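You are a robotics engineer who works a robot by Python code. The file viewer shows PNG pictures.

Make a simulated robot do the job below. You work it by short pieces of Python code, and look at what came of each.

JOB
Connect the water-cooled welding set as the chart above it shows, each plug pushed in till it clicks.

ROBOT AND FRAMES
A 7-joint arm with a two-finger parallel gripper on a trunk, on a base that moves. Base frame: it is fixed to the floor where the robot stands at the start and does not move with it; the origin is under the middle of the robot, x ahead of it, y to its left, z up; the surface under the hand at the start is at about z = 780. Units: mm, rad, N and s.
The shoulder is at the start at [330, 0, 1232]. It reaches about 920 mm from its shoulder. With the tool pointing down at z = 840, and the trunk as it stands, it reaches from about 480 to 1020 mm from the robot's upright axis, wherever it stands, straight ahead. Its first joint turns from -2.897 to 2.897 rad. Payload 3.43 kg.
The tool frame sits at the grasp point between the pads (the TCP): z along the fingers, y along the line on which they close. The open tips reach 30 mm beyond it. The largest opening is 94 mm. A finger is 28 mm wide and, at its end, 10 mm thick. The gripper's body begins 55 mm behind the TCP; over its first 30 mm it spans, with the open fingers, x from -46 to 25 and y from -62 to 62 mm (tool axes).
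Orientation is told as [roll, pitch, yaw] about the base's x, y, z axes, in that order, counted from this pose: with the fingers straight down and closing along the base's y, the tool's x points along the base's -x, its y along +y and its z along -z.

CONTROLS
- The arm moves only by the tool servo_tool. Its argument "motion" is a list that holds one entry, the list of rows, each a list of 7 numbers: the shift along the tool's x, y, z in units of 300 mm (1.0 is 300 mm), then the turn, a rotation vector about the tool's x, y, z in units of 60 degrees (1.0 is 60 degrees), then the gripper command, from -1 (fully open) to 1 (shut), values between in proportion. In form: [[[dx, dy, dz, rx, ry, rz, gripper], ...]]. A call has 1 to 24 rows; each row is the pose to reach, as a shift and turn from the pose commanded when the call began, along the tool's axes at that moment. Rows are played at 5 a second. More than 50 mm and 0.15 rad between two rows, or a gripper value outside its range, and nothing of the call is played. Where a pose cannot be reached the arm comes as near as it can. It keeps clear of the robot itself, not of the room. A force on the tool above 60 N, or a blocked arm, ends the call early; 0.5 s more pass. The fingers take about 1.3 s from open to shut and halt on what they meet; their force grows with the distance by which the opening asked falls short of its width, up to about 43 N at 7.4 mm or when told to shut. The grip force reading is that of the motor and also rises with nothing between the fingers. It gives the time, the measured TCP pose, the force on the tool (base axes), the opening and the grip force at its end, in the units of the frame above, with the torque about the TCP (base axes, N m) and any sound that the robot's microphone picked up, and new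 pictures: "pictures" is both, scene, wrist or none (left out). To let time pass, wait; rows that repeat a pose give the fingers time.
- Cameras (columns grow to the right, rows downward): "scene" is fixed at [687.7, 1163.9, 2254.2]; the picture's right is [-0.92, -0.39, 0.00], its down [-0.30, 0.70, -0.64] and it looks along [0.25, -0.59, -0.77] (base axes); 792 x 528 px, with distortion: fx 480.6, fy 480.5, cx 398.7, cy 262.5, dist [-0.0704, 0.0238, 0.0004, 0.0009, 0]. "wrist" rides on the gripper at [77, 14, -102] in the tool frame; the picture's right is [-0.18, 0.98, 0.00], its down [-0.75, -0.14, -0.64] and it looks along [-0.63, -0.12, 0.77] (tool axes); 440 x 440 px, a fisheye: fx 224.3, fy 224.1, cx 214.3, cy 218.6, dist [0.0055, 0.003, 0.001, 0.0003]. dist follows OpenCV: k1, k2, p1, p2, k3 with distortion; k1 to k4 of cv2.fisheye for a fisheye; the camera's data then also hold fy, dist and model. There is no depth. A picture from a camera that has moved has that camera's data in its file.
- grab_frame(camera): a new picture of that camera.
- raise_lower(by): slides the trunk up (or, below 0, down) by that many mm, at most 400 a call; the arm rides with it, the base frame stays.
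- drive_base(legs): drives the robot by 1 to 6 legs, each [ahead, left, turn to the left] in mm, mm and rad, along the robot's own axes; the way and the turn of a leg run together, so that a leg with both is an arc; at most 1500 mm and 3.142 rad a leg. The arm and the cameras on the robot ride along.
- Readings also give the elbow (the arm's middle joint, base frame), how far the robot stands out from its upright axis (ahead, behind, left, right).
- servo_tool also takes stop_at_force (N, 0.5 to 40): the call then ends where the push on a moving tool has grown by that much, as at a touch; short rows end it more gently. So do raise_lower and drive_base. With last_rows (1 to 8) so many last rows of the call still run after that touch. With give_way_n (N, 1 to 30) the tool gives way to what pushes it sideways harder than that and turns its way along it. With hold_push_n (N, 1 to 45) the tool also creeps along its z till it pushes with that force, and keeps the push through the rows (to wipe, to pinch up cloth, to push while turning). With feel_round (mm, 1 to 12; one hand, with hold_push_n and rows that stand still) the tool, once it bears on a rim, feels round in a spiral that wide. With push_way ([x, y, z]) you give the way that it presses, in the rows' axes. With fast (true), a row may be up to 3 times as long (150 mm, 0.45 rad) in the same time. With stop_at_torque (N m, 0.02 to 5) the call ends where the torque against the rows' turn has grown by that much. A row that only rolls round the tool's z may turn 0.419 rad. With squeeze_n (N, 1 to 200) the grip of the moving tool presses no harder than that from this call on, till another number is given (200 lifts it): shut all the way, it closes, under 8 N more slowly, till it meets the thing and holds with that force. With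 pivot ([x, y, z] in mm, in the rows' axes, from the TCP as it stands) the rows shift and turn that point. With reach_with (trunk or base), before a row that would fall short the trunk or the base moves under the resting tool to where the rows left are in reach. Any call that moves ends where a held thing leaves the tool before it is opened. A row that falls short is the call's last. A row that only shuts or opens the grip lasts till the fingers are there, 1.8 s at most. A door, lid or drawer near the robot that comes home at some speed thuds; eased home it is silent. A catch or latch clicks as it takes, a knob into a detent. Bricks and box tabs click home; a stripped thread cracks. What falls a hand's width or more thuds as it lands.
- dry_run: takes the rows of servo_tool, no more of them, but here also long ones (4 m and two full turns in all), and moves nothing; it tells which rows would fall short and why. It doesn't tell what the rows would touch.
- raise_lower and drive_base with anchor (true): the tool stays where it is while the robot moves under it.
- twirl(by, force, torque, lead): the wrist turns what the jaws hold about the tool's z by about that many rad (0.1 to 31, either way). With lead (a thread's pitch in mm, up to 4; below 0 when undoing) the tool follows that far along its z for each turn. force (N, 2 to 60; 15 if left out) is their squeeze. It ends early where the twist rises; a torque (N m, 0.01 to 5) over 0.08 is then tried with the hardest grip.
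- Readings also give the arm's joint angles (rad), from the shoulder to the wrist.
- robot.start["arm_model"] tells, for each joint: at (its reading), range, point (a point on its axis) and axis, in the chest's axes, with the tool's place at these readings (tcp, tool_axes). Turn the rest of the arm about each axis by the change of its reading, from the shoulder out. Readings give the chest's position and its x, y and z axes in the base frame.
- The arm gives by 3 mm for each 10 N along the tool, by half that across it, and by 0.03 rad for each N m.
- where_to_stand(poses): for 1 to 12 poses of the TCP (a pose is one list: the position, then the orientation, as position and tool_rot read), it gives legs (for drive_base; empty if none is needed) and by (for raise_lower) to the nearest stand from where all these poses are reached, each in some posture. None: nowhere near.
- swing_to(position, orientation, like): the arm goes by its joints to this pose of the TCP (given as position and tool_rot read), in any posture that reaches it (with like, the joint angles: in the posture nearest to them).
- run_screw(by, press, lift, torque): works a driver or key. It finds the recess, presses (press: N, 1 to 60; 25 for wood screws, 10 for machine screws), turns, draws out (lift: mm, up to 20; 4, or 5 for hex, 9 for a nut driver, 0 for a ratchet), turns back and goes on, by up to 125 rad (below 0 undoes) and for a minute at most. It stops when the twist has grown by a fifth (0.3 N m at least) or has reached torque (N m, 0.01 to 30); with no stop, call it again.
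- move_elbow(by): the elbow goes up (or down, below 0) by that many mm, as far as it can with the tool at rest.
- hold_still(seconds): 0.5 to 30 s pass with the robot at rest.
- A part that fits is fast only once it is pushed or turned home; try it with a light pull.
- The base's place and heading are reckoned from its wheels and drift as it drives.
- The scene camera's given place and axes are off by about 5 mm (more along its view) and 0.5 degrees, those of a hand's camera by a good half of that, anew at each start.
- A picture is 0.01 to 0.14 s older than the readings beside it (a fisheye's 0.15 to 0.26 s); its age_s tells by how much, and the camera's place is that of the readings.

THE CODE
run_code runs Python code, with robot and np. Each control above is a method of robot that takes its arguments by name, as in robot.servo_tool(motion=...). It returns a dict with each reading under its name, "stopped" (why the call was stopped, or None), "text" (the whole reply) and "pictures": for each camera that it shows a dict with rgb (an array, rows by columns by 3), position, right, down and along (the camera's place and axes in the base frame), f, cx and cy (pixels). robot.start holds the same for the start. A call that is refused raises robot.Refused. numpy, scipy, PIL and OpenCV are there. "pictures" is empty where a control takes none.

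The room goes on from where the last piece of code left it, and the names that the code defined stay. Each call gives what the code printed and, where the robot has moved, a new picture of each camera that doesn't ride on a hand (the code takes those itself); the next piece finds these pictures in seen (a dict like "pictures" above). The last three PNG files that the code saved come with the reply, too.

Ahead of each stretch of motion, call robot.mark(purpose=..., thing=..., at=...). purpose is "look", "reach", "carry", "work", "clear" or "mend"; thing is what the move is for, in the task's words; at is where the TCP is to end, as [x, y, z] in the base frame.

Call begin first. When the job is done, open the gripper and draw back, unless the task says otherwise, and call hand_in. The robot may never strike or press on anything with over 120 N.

Request:
begin()

```text
The code runs in /workdir/runs/start0.
time_s: 0.0
position: [648.3, 101.7, 1010.8]
tool_rot: [0.0, 0.0, 0.0]
contact_force: [-0.9, -0.5, 0.2]
ft_torque: [0.0, -0.02, 0.01]
grip_width: 93.9
finger_force: 0.0
joint angles: [1.796, -1.145, -1.817, 2.185, -1.339, -2.002, -0.735]
elbow: [438.1, 326.4, 1085.0]
trunk travel left (down, up): [-427.0, 183.0]
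robot x, y, heading: [0.4, 2.1, -0.003]
stands out: [746.0, 450.0, 409.0, 290.0]
chest position: [330.4, -1.1, 1231.5]
chest axes: [[1.0, 0.0, -0.0002], [0.0, 1.0, -0.0001], [0.0002, 0.0001, 1.0]]
at 0 s; pictures: scene
```

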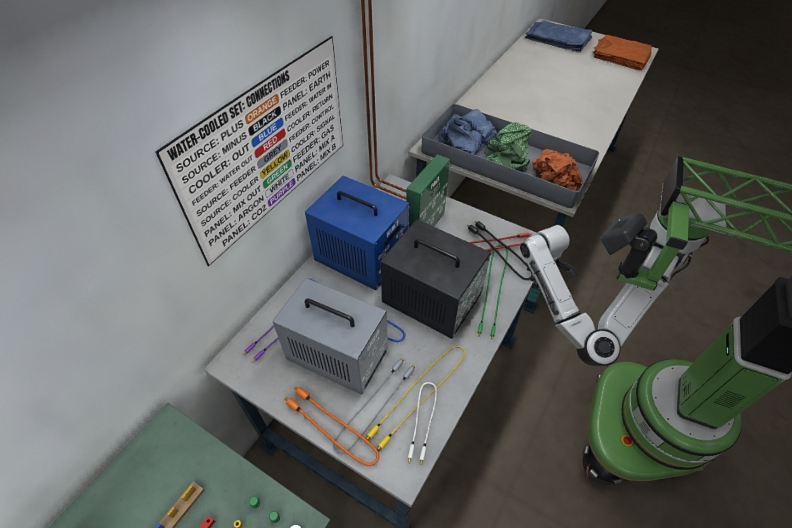

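```python
import numpy as np, cv2, os
from PIL import Image
print(robot.start.keys())
for k,v in robot.start.items():
    if k!='pictures': print(k, v)
s=robot.grab_frame(camera='scene'); print(s.keys())
p=s['pictures']['scene']; print({k:v for k,v in p.items() if k!='rgb'})
w=robot.grab_frame(camera='wrist'); q=w['pictures']['wrist']; print({k:v for k,v in q.items() if k!='rgb'})
Image.fromarray(q['rgb']).resize((880,880),Image.LANCZOS).save('w0.png')
im=Image.fromarray(p['rgb'])
im.crop((140,20,360,280)).resize((1100,1300),Image.LANCZOS).save('chart.png')
im.crop((190,140,560,510)).resize((1480,1480),Image.LANCZOS).save('table.png')
```

```text
dict_keys(['stopped', 'text', 'time_s', 'position', 'tool_rot', 'contact_force', 'ft_torque', 'grip_width', 'finger_force', 'joint angles', 'elbow', 'trunk travel left (down, up)', 'robot x, y, heading', 'stands out', 'chest position', 'chest axes', 'pictures', 'arm_model'])
stopped None
text time_s: 0.0
position: [648.3, 101.7, 1010.8]
tool_rot: [0.0, 0.0, 0.0]
contact_force: [-0.9, -0.5, 0.2]
ft_torque: [0.0, -0.02, 0.01]
grip_width: 93.9
finger_force: 0.0
joint angles: [1.796, -1.145, -1.817, 2.185, -1.339, -2.002, -0.735]
elbow: [438.1, 326.4, 1085.0]
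trunk travel left (down, up): [-427.0, 183.0]
robot x, y, heading: [0.4, 2.1, -0.003]
stands out: [746.0, 450.0, 409.0, 290.0]
chest position: [330.4, -1.1, 1231.5]
chest axes: [[1.0, 0.0, -0.0002], [0.0, 1.0, -0.0001], [0.0002, 0.0001, 1.0]]
time_s 0.0
position [648.3, 101.7, 1010.8]
tool_rot [0.0, 0.0, 0.0]
contact_force [-0.9, -0.5, 0.2]
ft_torque [0.0, -0.02, 0.01]
grip_width 93.9
finger_force 0.0
joint angles [1.796, -1.145, -1.817, 2.185, -1.339, -2.002, -0.735]
elbow [438.1, 326.4, 1085.0]
trunk travel left (down, up) [-427.0, 183.0]
robot x, y, heading [0.4, 2.1, -0.003]
stands out [746.0, 450.0, 409.0, 290.0]
chest position [330.4, -1.1, 1231.5]
chest axes [[1.0, 0.0, -0.0002], [0.0, 1.0, -0.0001], [0.0002, 0.0001, 1.0]]
arm_model {'at': [1.79559, -1.14581, -1.81602, 2.18515, -1.33779, -2.00224, -0.73478], 'range': [[-2.86234, 2.86234], [-1.15192, 2.16421], [-2.56563, 2.56563], [0.03491, 2.56563], [-2.86234, 2.86234], [-2.00713, 2.00713], [-3.00197, 3.00197]], 'point': [[-0.2, -0.1, 100.3], [-0.2, -0.1, 0.3], [22.4, 98.7, -45.6], [111.5, 324.9, -144.4], [209.6, 285.5, -108.2], [317.0, 101.3, -14.6], [317.0, 101.3, -84.6]], 'axis': [[0.0002, 0.0001, -1.0], [-0.9749, 0.2228, -0.0001], [0.2031, 0.8882, -0.4122], [0.1477, -0.444, -0.8838], [0.6738, -0.6089, 0.4185], [-0.6703, -0.7421, -0.0005], [0.0006, 0.0001, -1.0]], 'slides': [False, False, False, False, False, False, False], 'tcp': [317.1, 101.3, -219.6], 'tool_axes': [[-1.0, -0.0001, -0.0006], [-0.0001, 1.0, 0.0001], [0.0006, 0.0001, -1.0]]}
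dict_keys(['stopped', 'text', 'taken', 'pictures'])
{'position': array([ 687.7, 1163.9, 2254.2]), 'right': array([-0.9195, -0.393 ,  0.    ]), 'down': array([-0.3012,  0.7047, -0.6424]), 'along': array([ 0.2525, -0.5907, -0.7664]), 'f': 480.6, 'cx': 398.7, 'cy': 262.5, 'fy': 480.5, 'dist': array([-0.0704,  0.0238,  0.0004,  0.0009,  0.    ]), 'model': 'radial', 'age_s': 0.06}
{'position': array([ 570.5,  116.7, 1112.9]), 'right': array([1.830e-01, 9.831e-01, 6.000e-04]), 'down': array([ 0.7533, -0.1407,  0.6424]), 'along': array([ 0.6317, -0.117 , -0.7663]), 'f': 224.3, 'cx': 214.3, 'cy': 218.6, 'fy': 224.1, 'dist': array([0.0055, 0.003 , 0.001 , 0.0003]), 'model': 'fisheye', 'age_s': 0.188}
at 0 s; pictures: w0.png, chart.png, table.png
```

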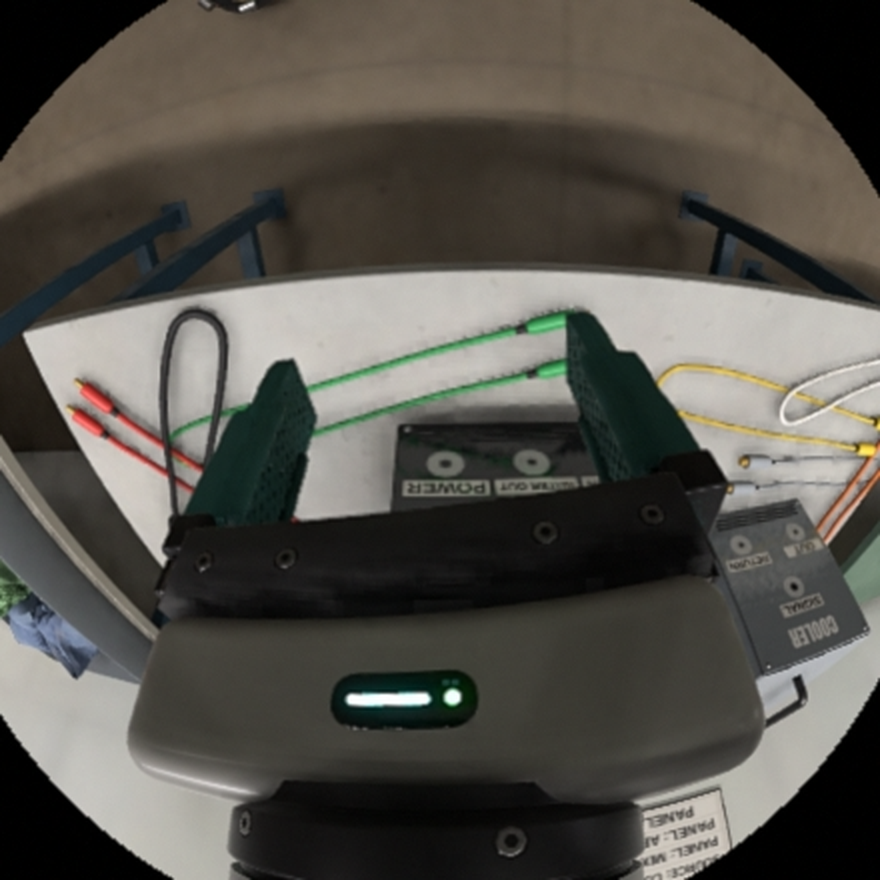

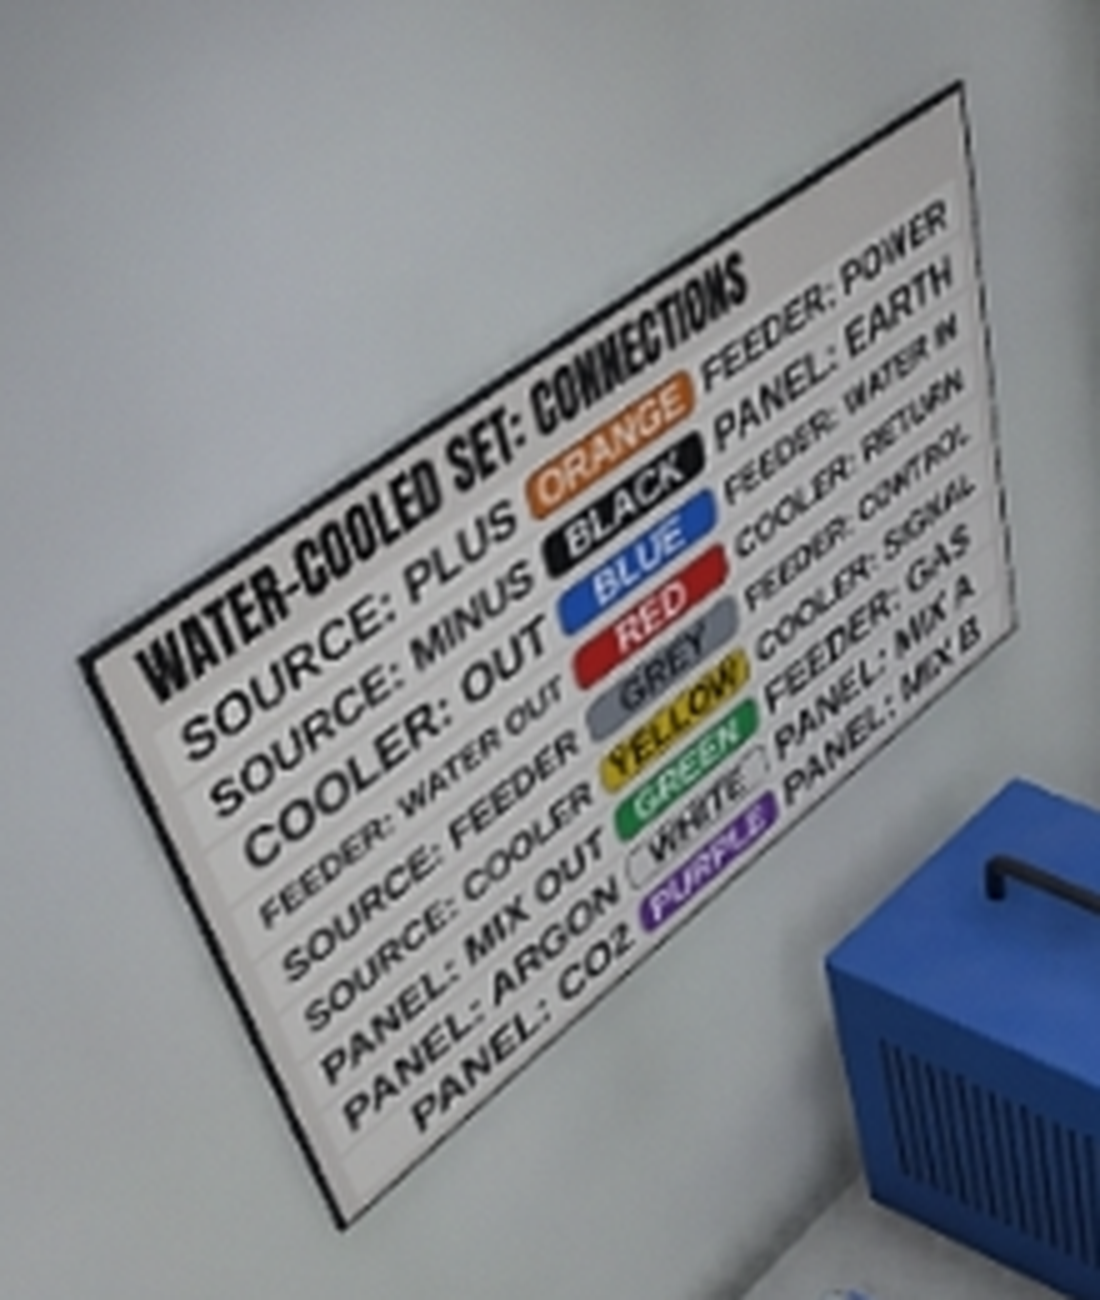

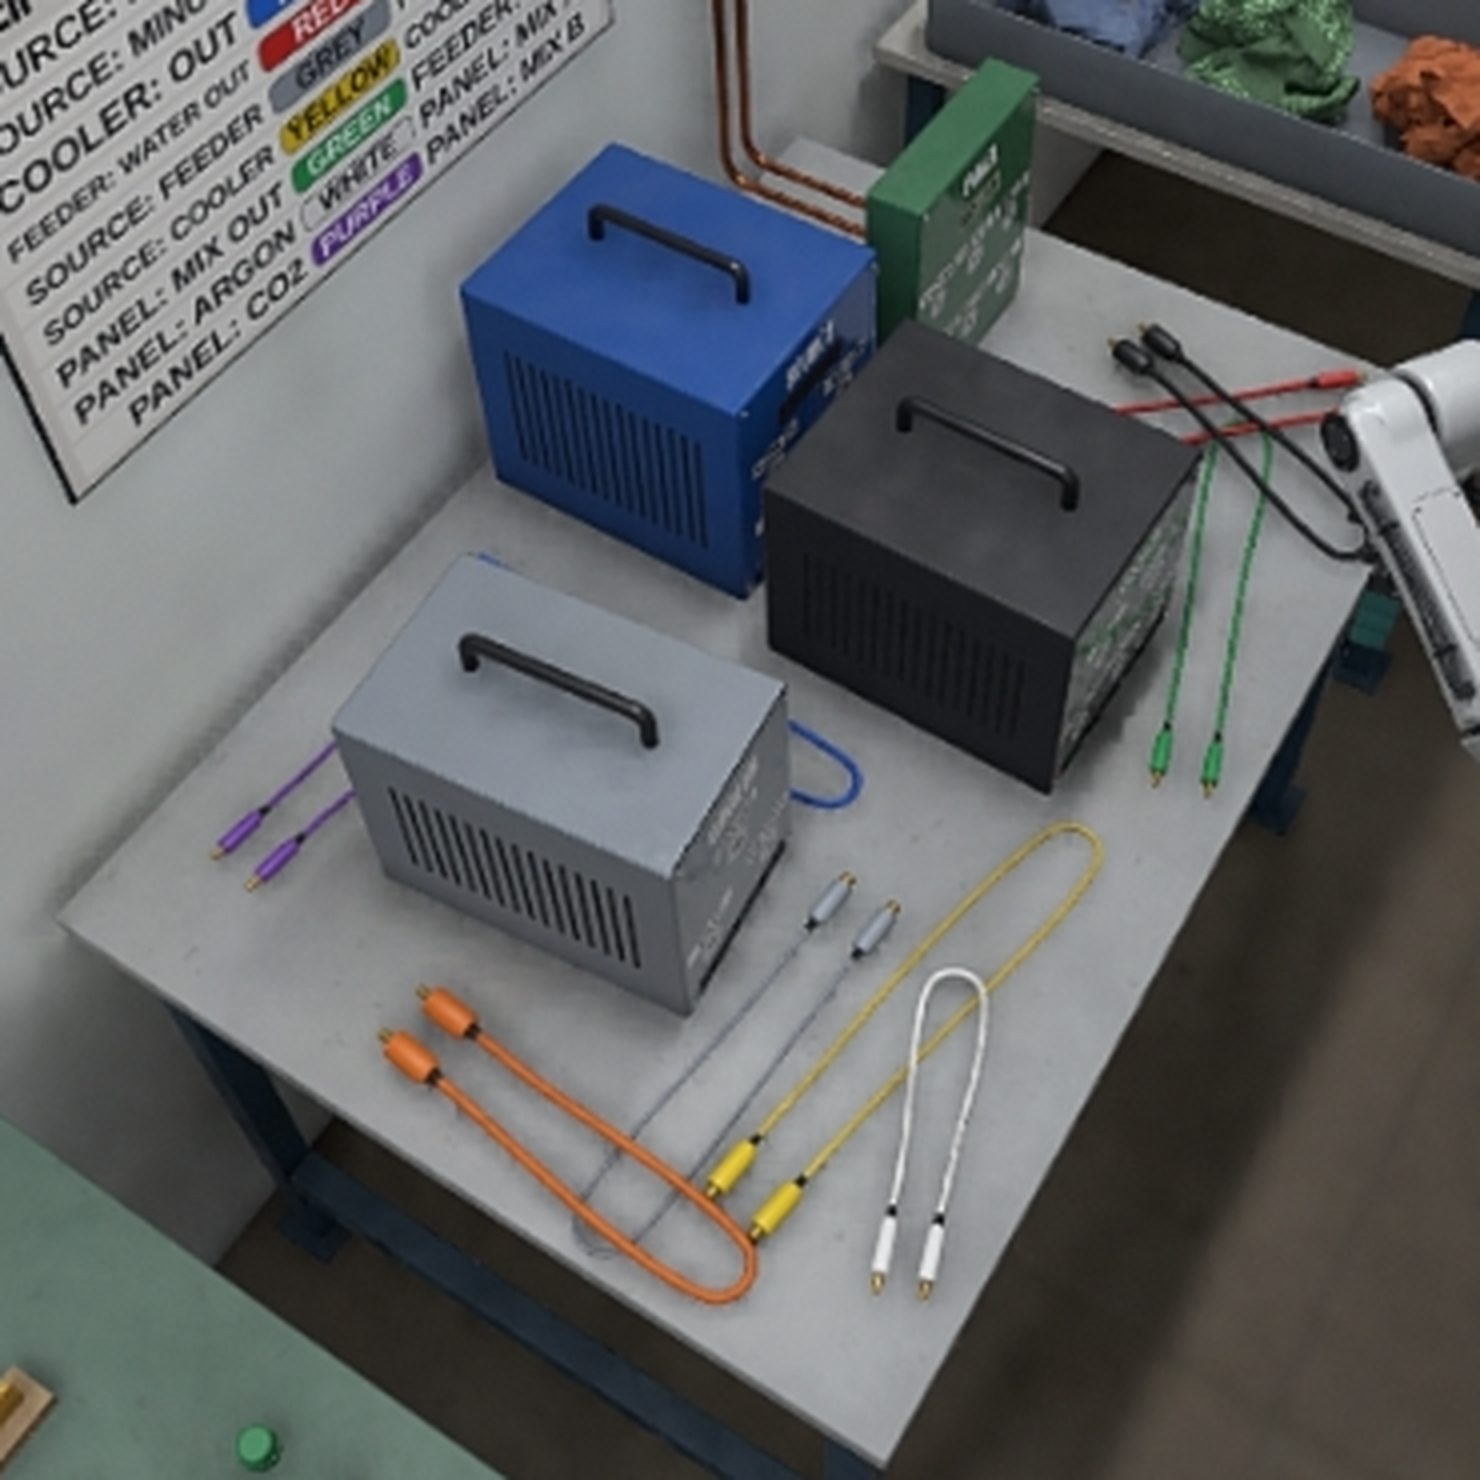

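```python
from scipy.spatial.transform import Rotation as Rot
from PIL import ImageDraw
def camR(c): 
    R=np.array([c['right'],c['down'],c['along']],float)
    U,S,Vt=np.linalg.svd(R); return U@Vt
def KK(c): return np.array([[c['f'],0,c['cx']],[0,c['fy'],c['cy']],[0,0,1.]])
def proj(c,P):
    P=np.asarray(P,float); sh=P.shape[:-1]
    X=(P.reshape(-1,3)-c['position'])@camR(c).T
    d=c['dist']
    if c['model']=='fisheye':
        r=np.hypot(X[:,0],X[:,1]); th=np.arctan2(r,X[:,2])
        td=th*(1+d[0]*th**2+d[1]*th**4+d[2]*th**6+d[3]*th**8)
        s=td/np.maximum(r,1e-9); x=X[:,0]*s; y=X[:,1]*s
    else:
        a=X[:,0]/X[:,2]; b=X[:,1]/X[:,2]; r2=a*a+b*b
        k=1+d[0]*r2+d[1]*r2**2+d[4]*r2**3
        x=a*k+2*d[2]*a*b+d[3]*(r2+2*a*a); y=b*k+d[2]*(r2+2*b*b)+2*d[3]*a*b
    return np.stack([c['f']*x+c['cx'],c['fy']*y+c['cy']],-1).reshape(sh+(2,))
def ray(c,uv):
    uv=np.asarray(uv,float); sh=uv.shape[:-1]; uv=uv.reshape(-1,2)
    d=c['dist']
    if c['model']=='fisheye':
        x=(uv[:,0]-c['cx'])/c['f']; y=(uv[:,1]-c['cy'])/c['fy']; td=np.hypot(x,y); th=td.copy()
        for i in range(10): th=td/(1+d[0]*th**2+d[1]*th**4+d[2]*th**6+d[3]*th**8)
        s=np.sin(th)/np.maximum(td,1e-9); X=np.stack([x*s,y*s,np.cos(th)],-1)
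    else:
        n=cv2.undistortPoints(uv.reshape(-1,1,2),KK(c),np.array(d,float)).reshape(-1,2)
        X=np.c_[n,np.ones(len(n))]; X/=np.linalg.norm(X,axis=1)[:,None]
    return (X@camR(c)).reshape(sh+(3,))
def hit(c,uv,axis,val):
    r=ray(c,uv); t=(val-c['position'][axis])/r[...,axis]
    return c['position']+r*t[...,None]
def avg(cam,n=6):
    ps=[robot.grab_frame(camera=cam)['pictures'][cam] for i in range(n)]
    c=dict(ps[-1]); c['rgb']=np.mean([x['rgb'].astype(float) for x in ps],0).round().astype(np.uint8); return c
def rect(c,O,ex,ey,W,H,sc):
    u,v=np.meshgrid(np.arange(int(W*sc))/sc,np.arange(int(H*sc))/sc)
    P=np.array(O,float)+u[...,None]*np.array(ex,float)+v[...,None]*np.array(ey,float)
    uv=proj(c,P).astype(np.float32)
    return cv2.remap(c['rgb'],uv[...,0],uv[...,1],cv2.INTER_CUBIC)
def topview(c,z=785,x0=450,x1=1450,y0=-500,y1=1100,sc=1.0,grid=100,name='top.png'):
    im=Image.fromarray(rect(c,[x1,y1,z],[0,-1,0],[-1,0,0],y1-y0,x1-x0,sc)); d=ImageDraw.Draw(im,'RGBA')
    for x in range(int(np.ceil(x0/grid))*grid,int(x1)+1,grid):
        d.line([(0,(x1-x)*sc),(im.width,(x1-x)*sc)],fill=(255,255,0,70)); d.text((2,(x1-x)*sc),str(x),fill=(255,0,0,255))
    for y in range(int(np.ceil(y0/grid))*grid,int(y1)+1,grid):
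        d.line([((y1-y)*sc,0),((y1-y)*sc,im.height)],fill=(255,255,0,70)); d.text(((y1-y)*sc+2,2),str(y),fill=(255,0,0,255))
    if name: im.save(name)
    return im
S0=avg('scene',10); W0=avg('wrist',6)
topview(S0)
def T(u,v): return np.array([190+u/4-0.5,140+v/4-0.5])
for n,(u,v) in dict(tFL=(886,1465),tBL=(60,918),tBR=(800,135),coolFLb=(686,1015),coolBLb=(386,873),coolFRb=(790,850),feedFLb=(1048,795),feedBLb=(768,647),srcFLb=(742,598),srcBLb=(497,478),panFRb=(1022,290)).items():
    print(n,hit(S0,T(u,v),2,780).round())
topview(W0,x0=450,x1=1000,y0=-500,y1=800,name='topw.png')
```

```text
tFL [787. 844. 780.]
tBL [1597.  725.  780.]
tBR [1431. -465.  780.]
coolFLb [1067.  590.  780.]
coolBLb [1363.  575.  780.]
coolFRb [1051.  416.  780.]
feedFLb [864. 276. 780.]
feedBLb [1158.  227.  780.]
srcFLb [1205.  185.  780.]
srcBLb [1496.  145.  780.]
panFRb [1100. -319.  780.]
at 0 s; pictures: top.png, topw.png
```

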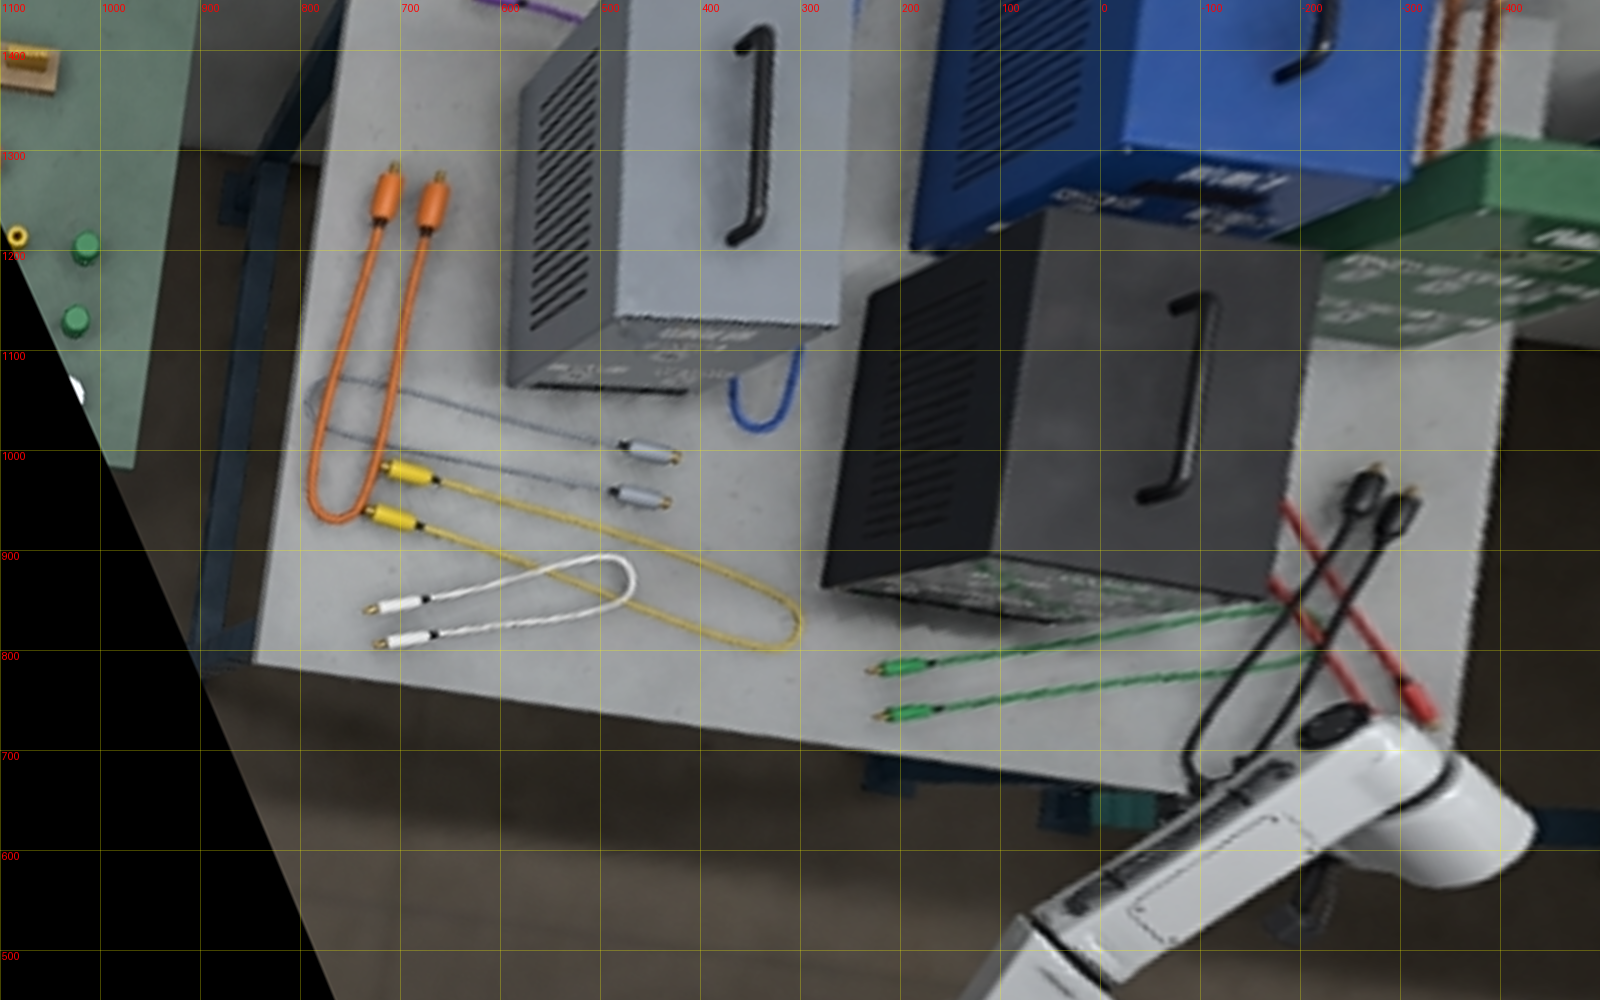

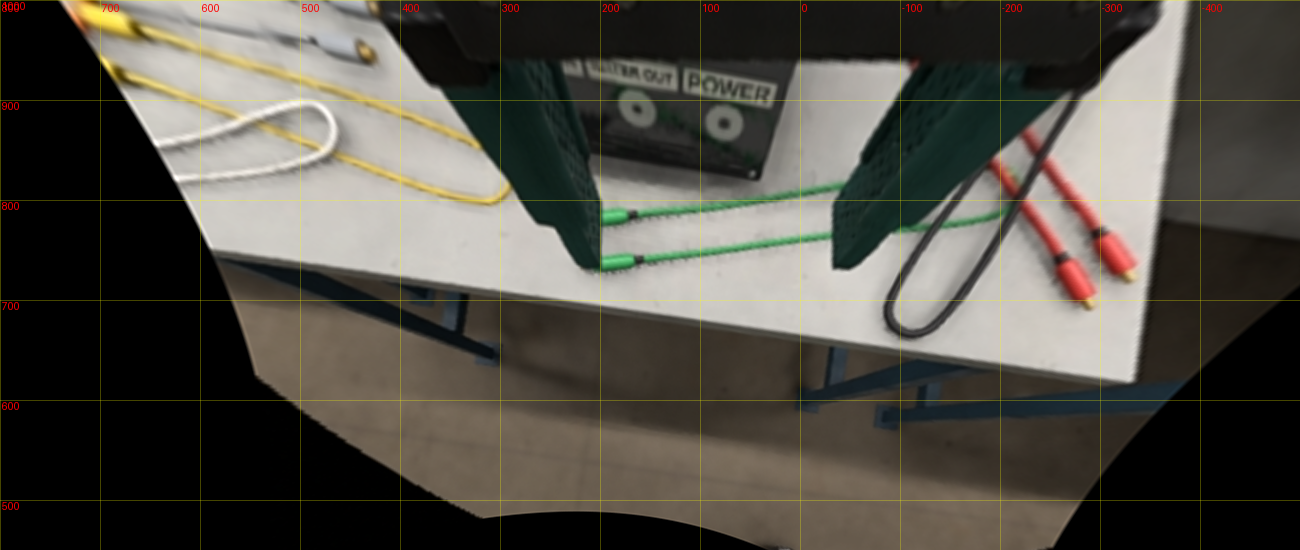

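```python
def hz(c,uvb,uvt,zb=780):
    B=hit(c,uvb,2,zb); zs=np.arange(780,1200,1.); P=np.c_[np.full(len(zs),B[0]),np.full(len(zs),B[1]),zs]
    e=np.linalg.norm(proj(c,P)-uvt,axis=1); return B.round(), zs[e.argmin()], e.min().round(2)
print('feeder',hz(S0,T(1048,795),T(1073,637)),hz(S0,T(768,647),T(765,482)))
print('source',hz(S0,T(742,598),T(738,412)),hz(S0,T(497,478),T(462,288)))
print('cooler',hz(S0,T(686,1015),T(672,878)),hz(S0,T(386,873),T(333,727)))
print('panel',hz(S0,T(1022,290),T(1040,78)))
im=Image.fromarray(S0['rgb'])
im.crop((360,145,500,345)).resize((1120,1600),Image.BICUBIC).save('a.png')
im.crop((330,270,440,400)).resize((1100,1300),Image.BICUBIC).save('b.png')
topview(S0,x0=550,x1=1700,y0=-550,y1=900,grid=100)
```

```text
feeder (array([864., 276., 780.]), np.float64(1019.0), np.float64(0.22)) (array([1158.,  227.,  780.]), np.float64(1019.0), np.float64(1.21))
source (array([1205.,  185.,  780.]), np.float64(1043.0), np.float64(1.93)) (array([1496.,  145.,  780.]), np.float64(1044.0), np.float64(1.06))
cooler (array([1067.,  590.,  780.]), np.float64(1010.0), np.float64(1.41)) (array([1363.,  575.,  780.]), np.float64(1010.0), np.float64(0.33))
panel (array([1100., -319.,  780.]), np.float64(1069.0), np.float64(0.83))
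at 0 s; pictures: a.png, b.png, top.png
```

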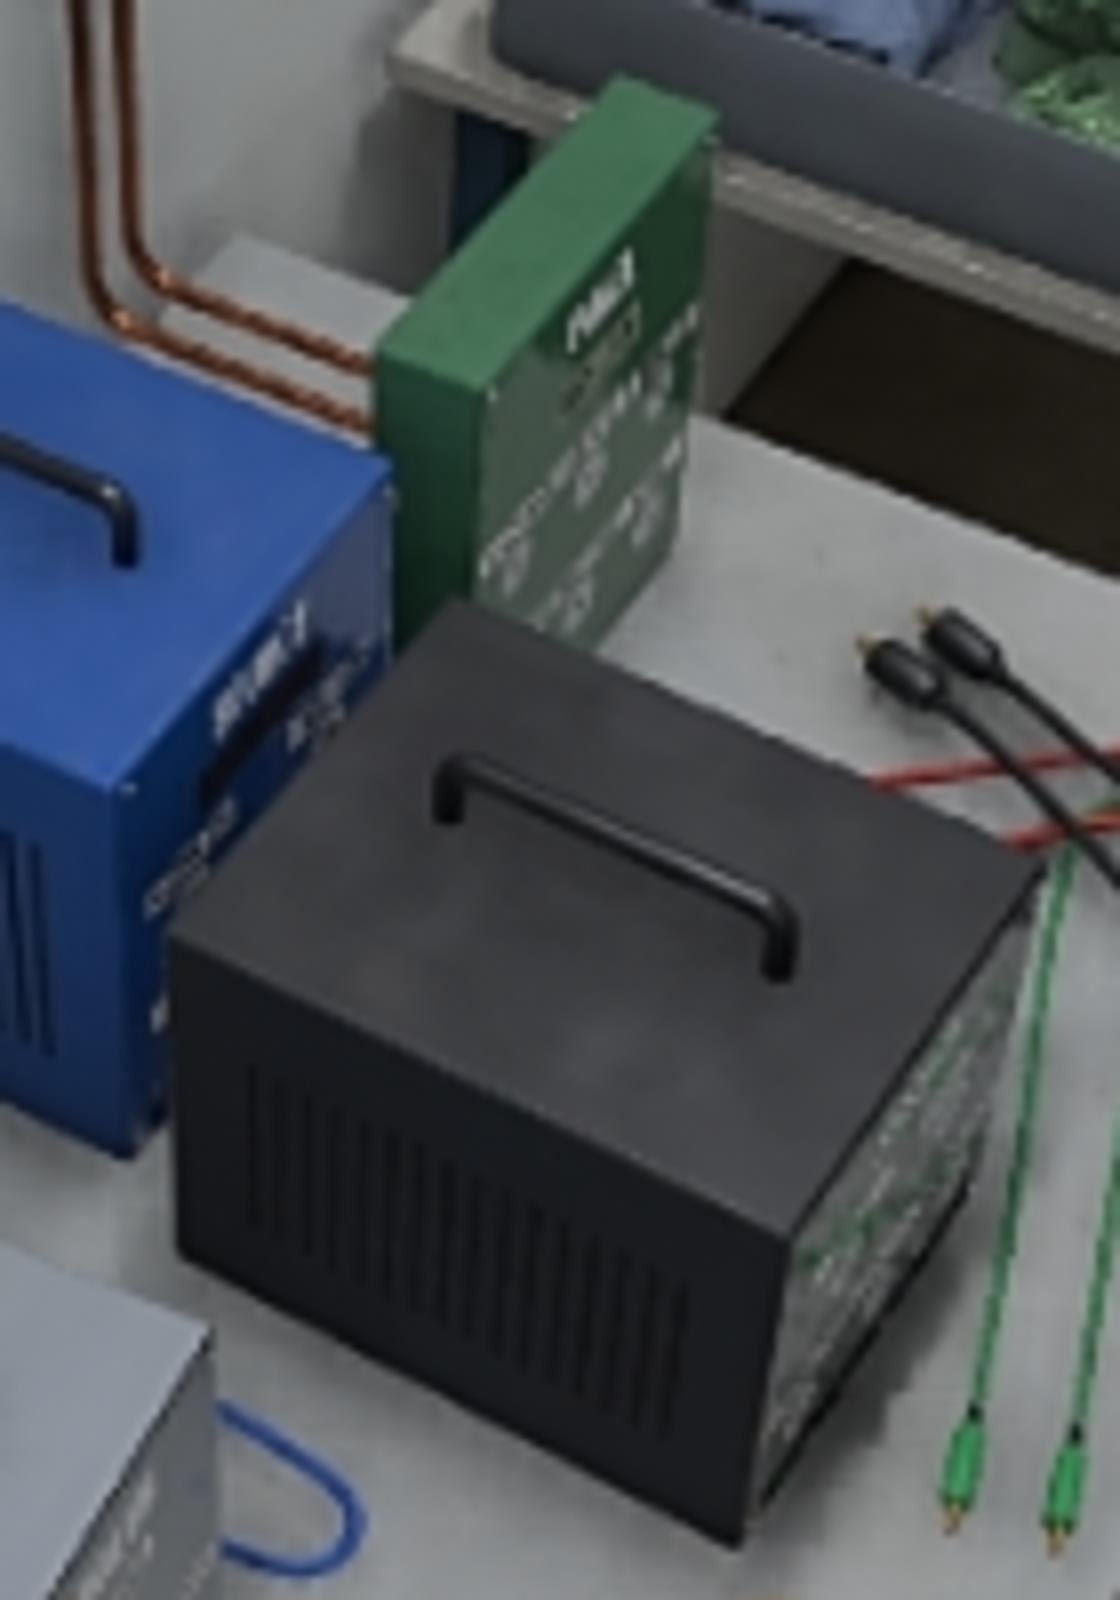

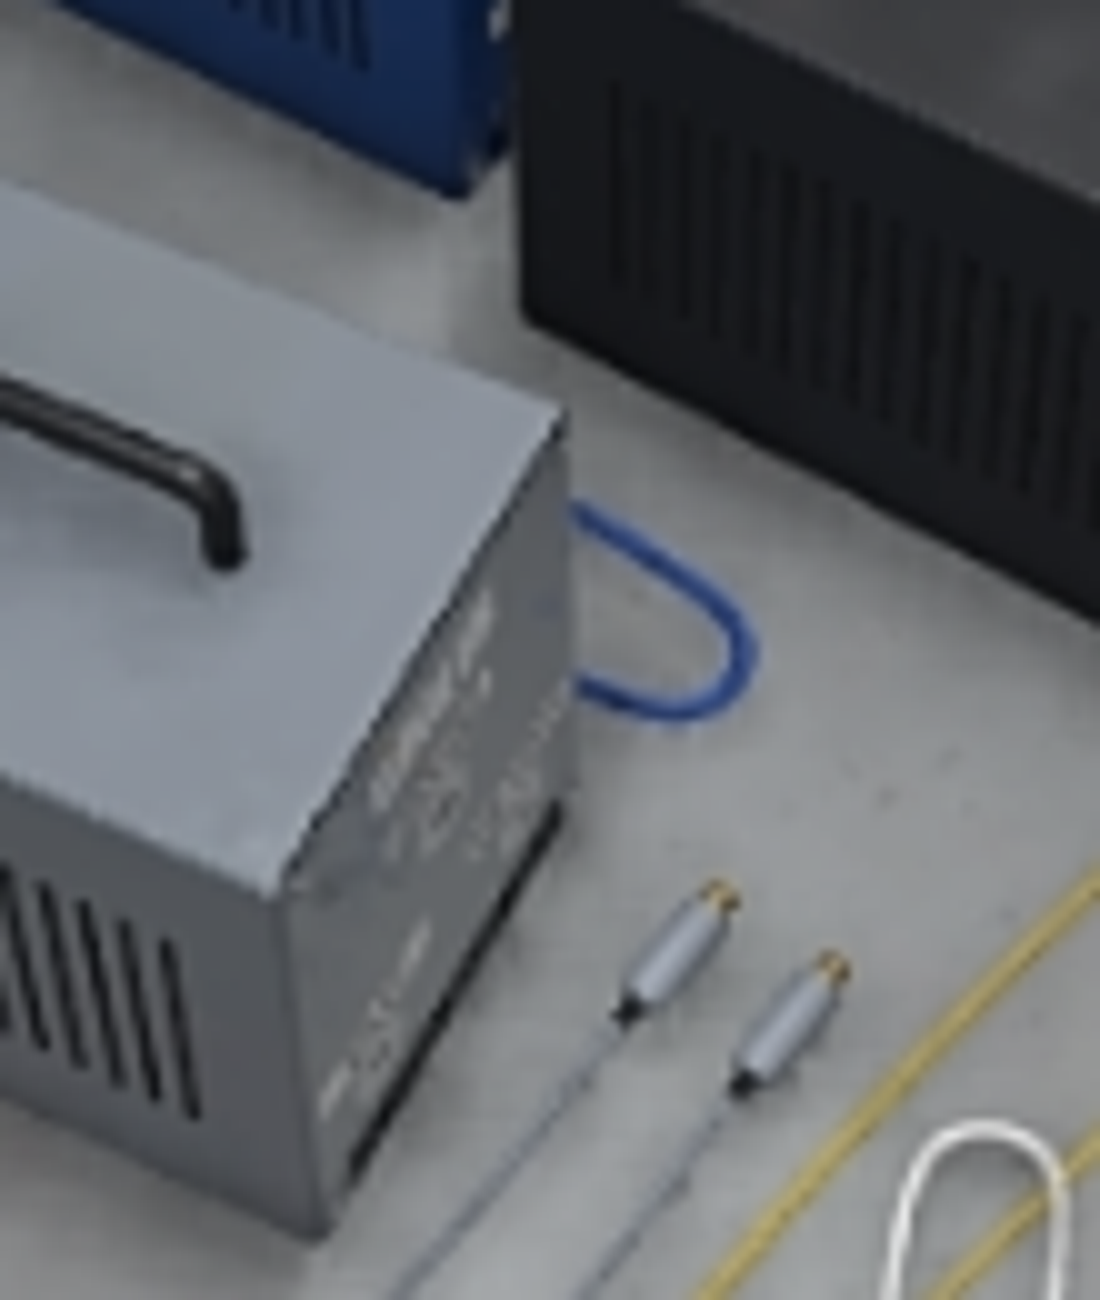

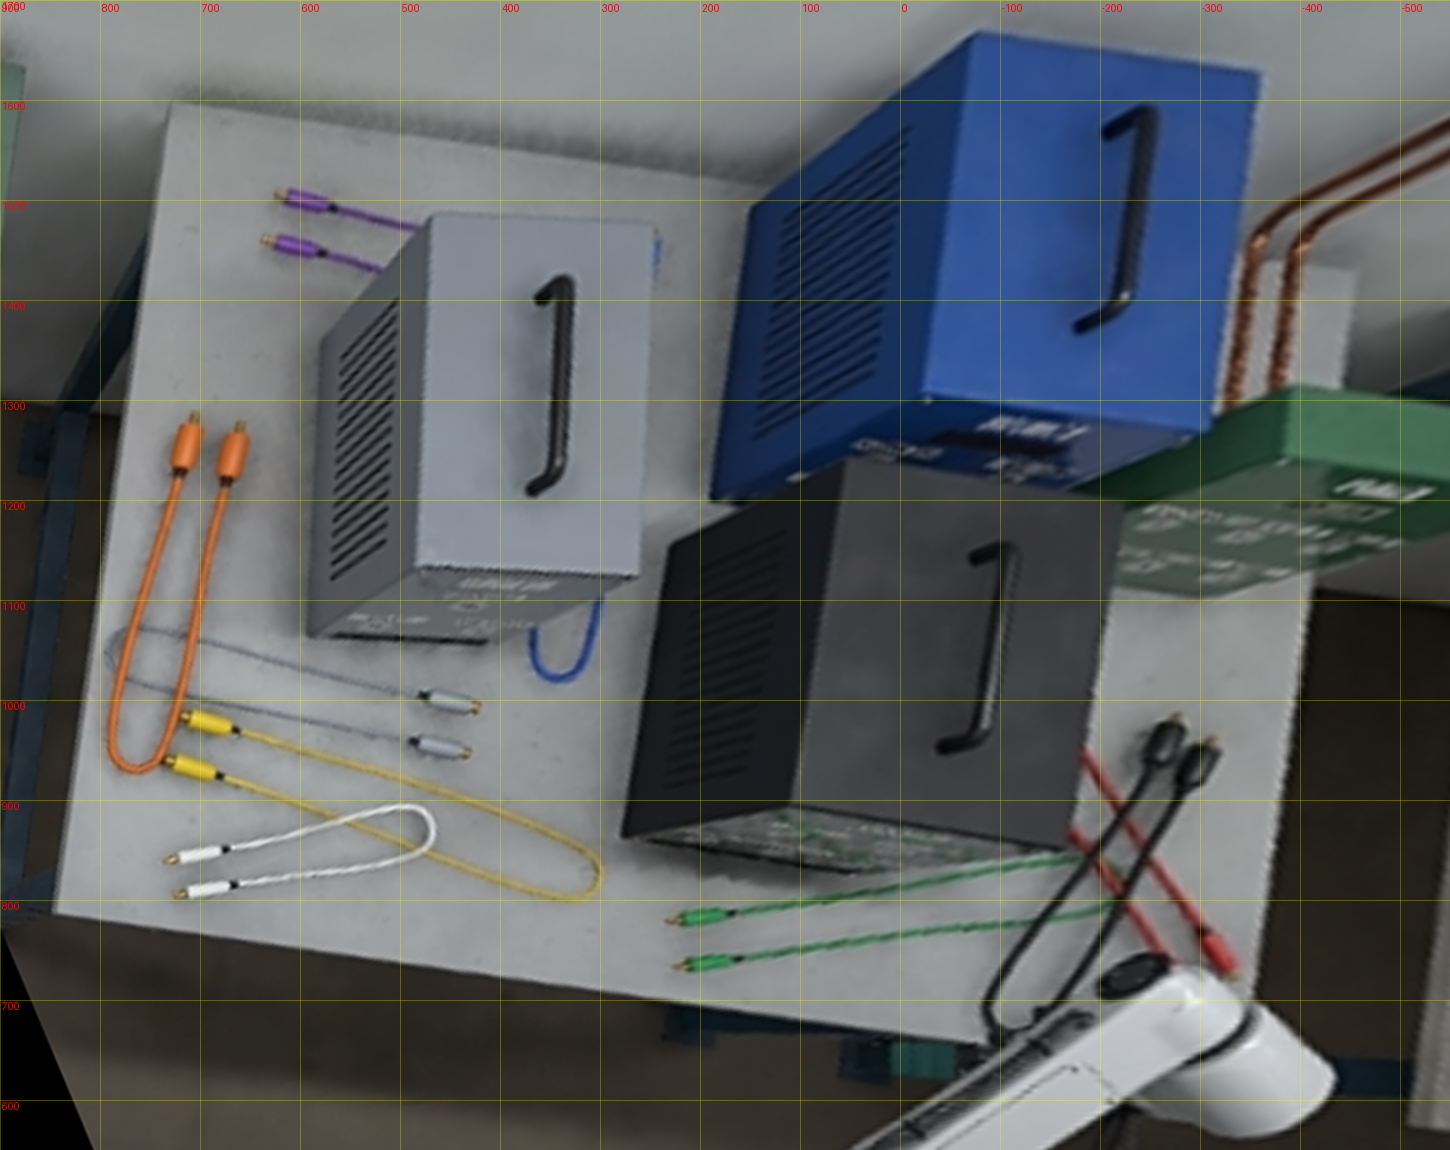

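```python
def tri(cs,uvs):
    A=np.zeros((3,3)); b=np.zeros(3)
    for c,uv in zip(cs,uvs):
        r=ray(c,uv); M=np.eye(3)-np.outer(r,r); A+=M; b+=M@c['position']
    P=np.linalg.solve(A,b); return P,[np.round(proj(c,P)-uv,1) for c,uv in zip(cs,uvs)]
def A_(u,v): return np.array([360+u/8-0.5,145+v/8-0.5])
def B_(u,v): return np.array([330+u/10-0.5,270+v/10-0.5])
print('feeder top',[hit(S0,A_(*q),2,1019).round() for q in [(790,1245),(1048,865),(452,592),(165,930)]])
print('source top',[hit(S0,q,2,1043).round() for q in [A_(112,785),A_(392,460),T(612,142),T(462,288)]])
print('panel top',[hit(S0,A_(*q),2,1069).round() for q in [(480,388),(720,112),(622,72),(375,345)]])
print('cooler top',[hit(S0,q,2,1010).round() for q in [B_(278,892),B_(566,408),T(470,553),T(333,727)]])
def face(c,L,R,ztop=1080,zbot=770,sc=2.5,m=20):
    L=np.array(L,float);R=np.array(R,float); e=(R-L)/np.linalg.norm(R-L); W=np.linalg.norm(R-L)
    return rect(c,[*(L-m*e),ztop],[*e,0],[0,0,-1],W+2*m,ztop-zbot,sc)
f1=face(S0,[1205,185],[1172,-55]); f2=face(S0,[1137,-62],[1100,-319]); f3=face(W0,[864,276],[825,40]); f4=face(W0,[1067,590],[1057,402]); f5=face(S0,[864,276],[825,40])
Image.fromarray(np.hstack([f1,f2])).save('a.png'); Image.fromarray(np.hstack([f4,f3,f5])).save('b.png')
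Image.fromarray(S0['rgb']).crop((500,130,792,528)).resize((1168,1592),Image.BICUBIC).save('c.png')
```

```text
feeder top [array([ 861.,  280., 1019.]), array([ 823.,   48., 1019.]), array([1119.,   -5., 1019.]), array([1155.,  229., 1019.])]
source top [array([1200.,  183., 1043.]), array([1168.,  -51., 1043.]), array([1463.,  -93., 1043.]), array([1494.,  142., 1043.])]
panel top [array([1139.,  -86., 1069.]), array([1104., -322., 1069.]), array([1160., -333., 1069.]), array([1194.,  -94., 1069.])]
cooler top [array([1065.,  587., 1010.]), array([1057.,  399., 1010.]), array([1350.,  384., 1010.]), array([1362.,  575., 1010.])]
at 0 s; pictures: a.png, b.png, c.png
```

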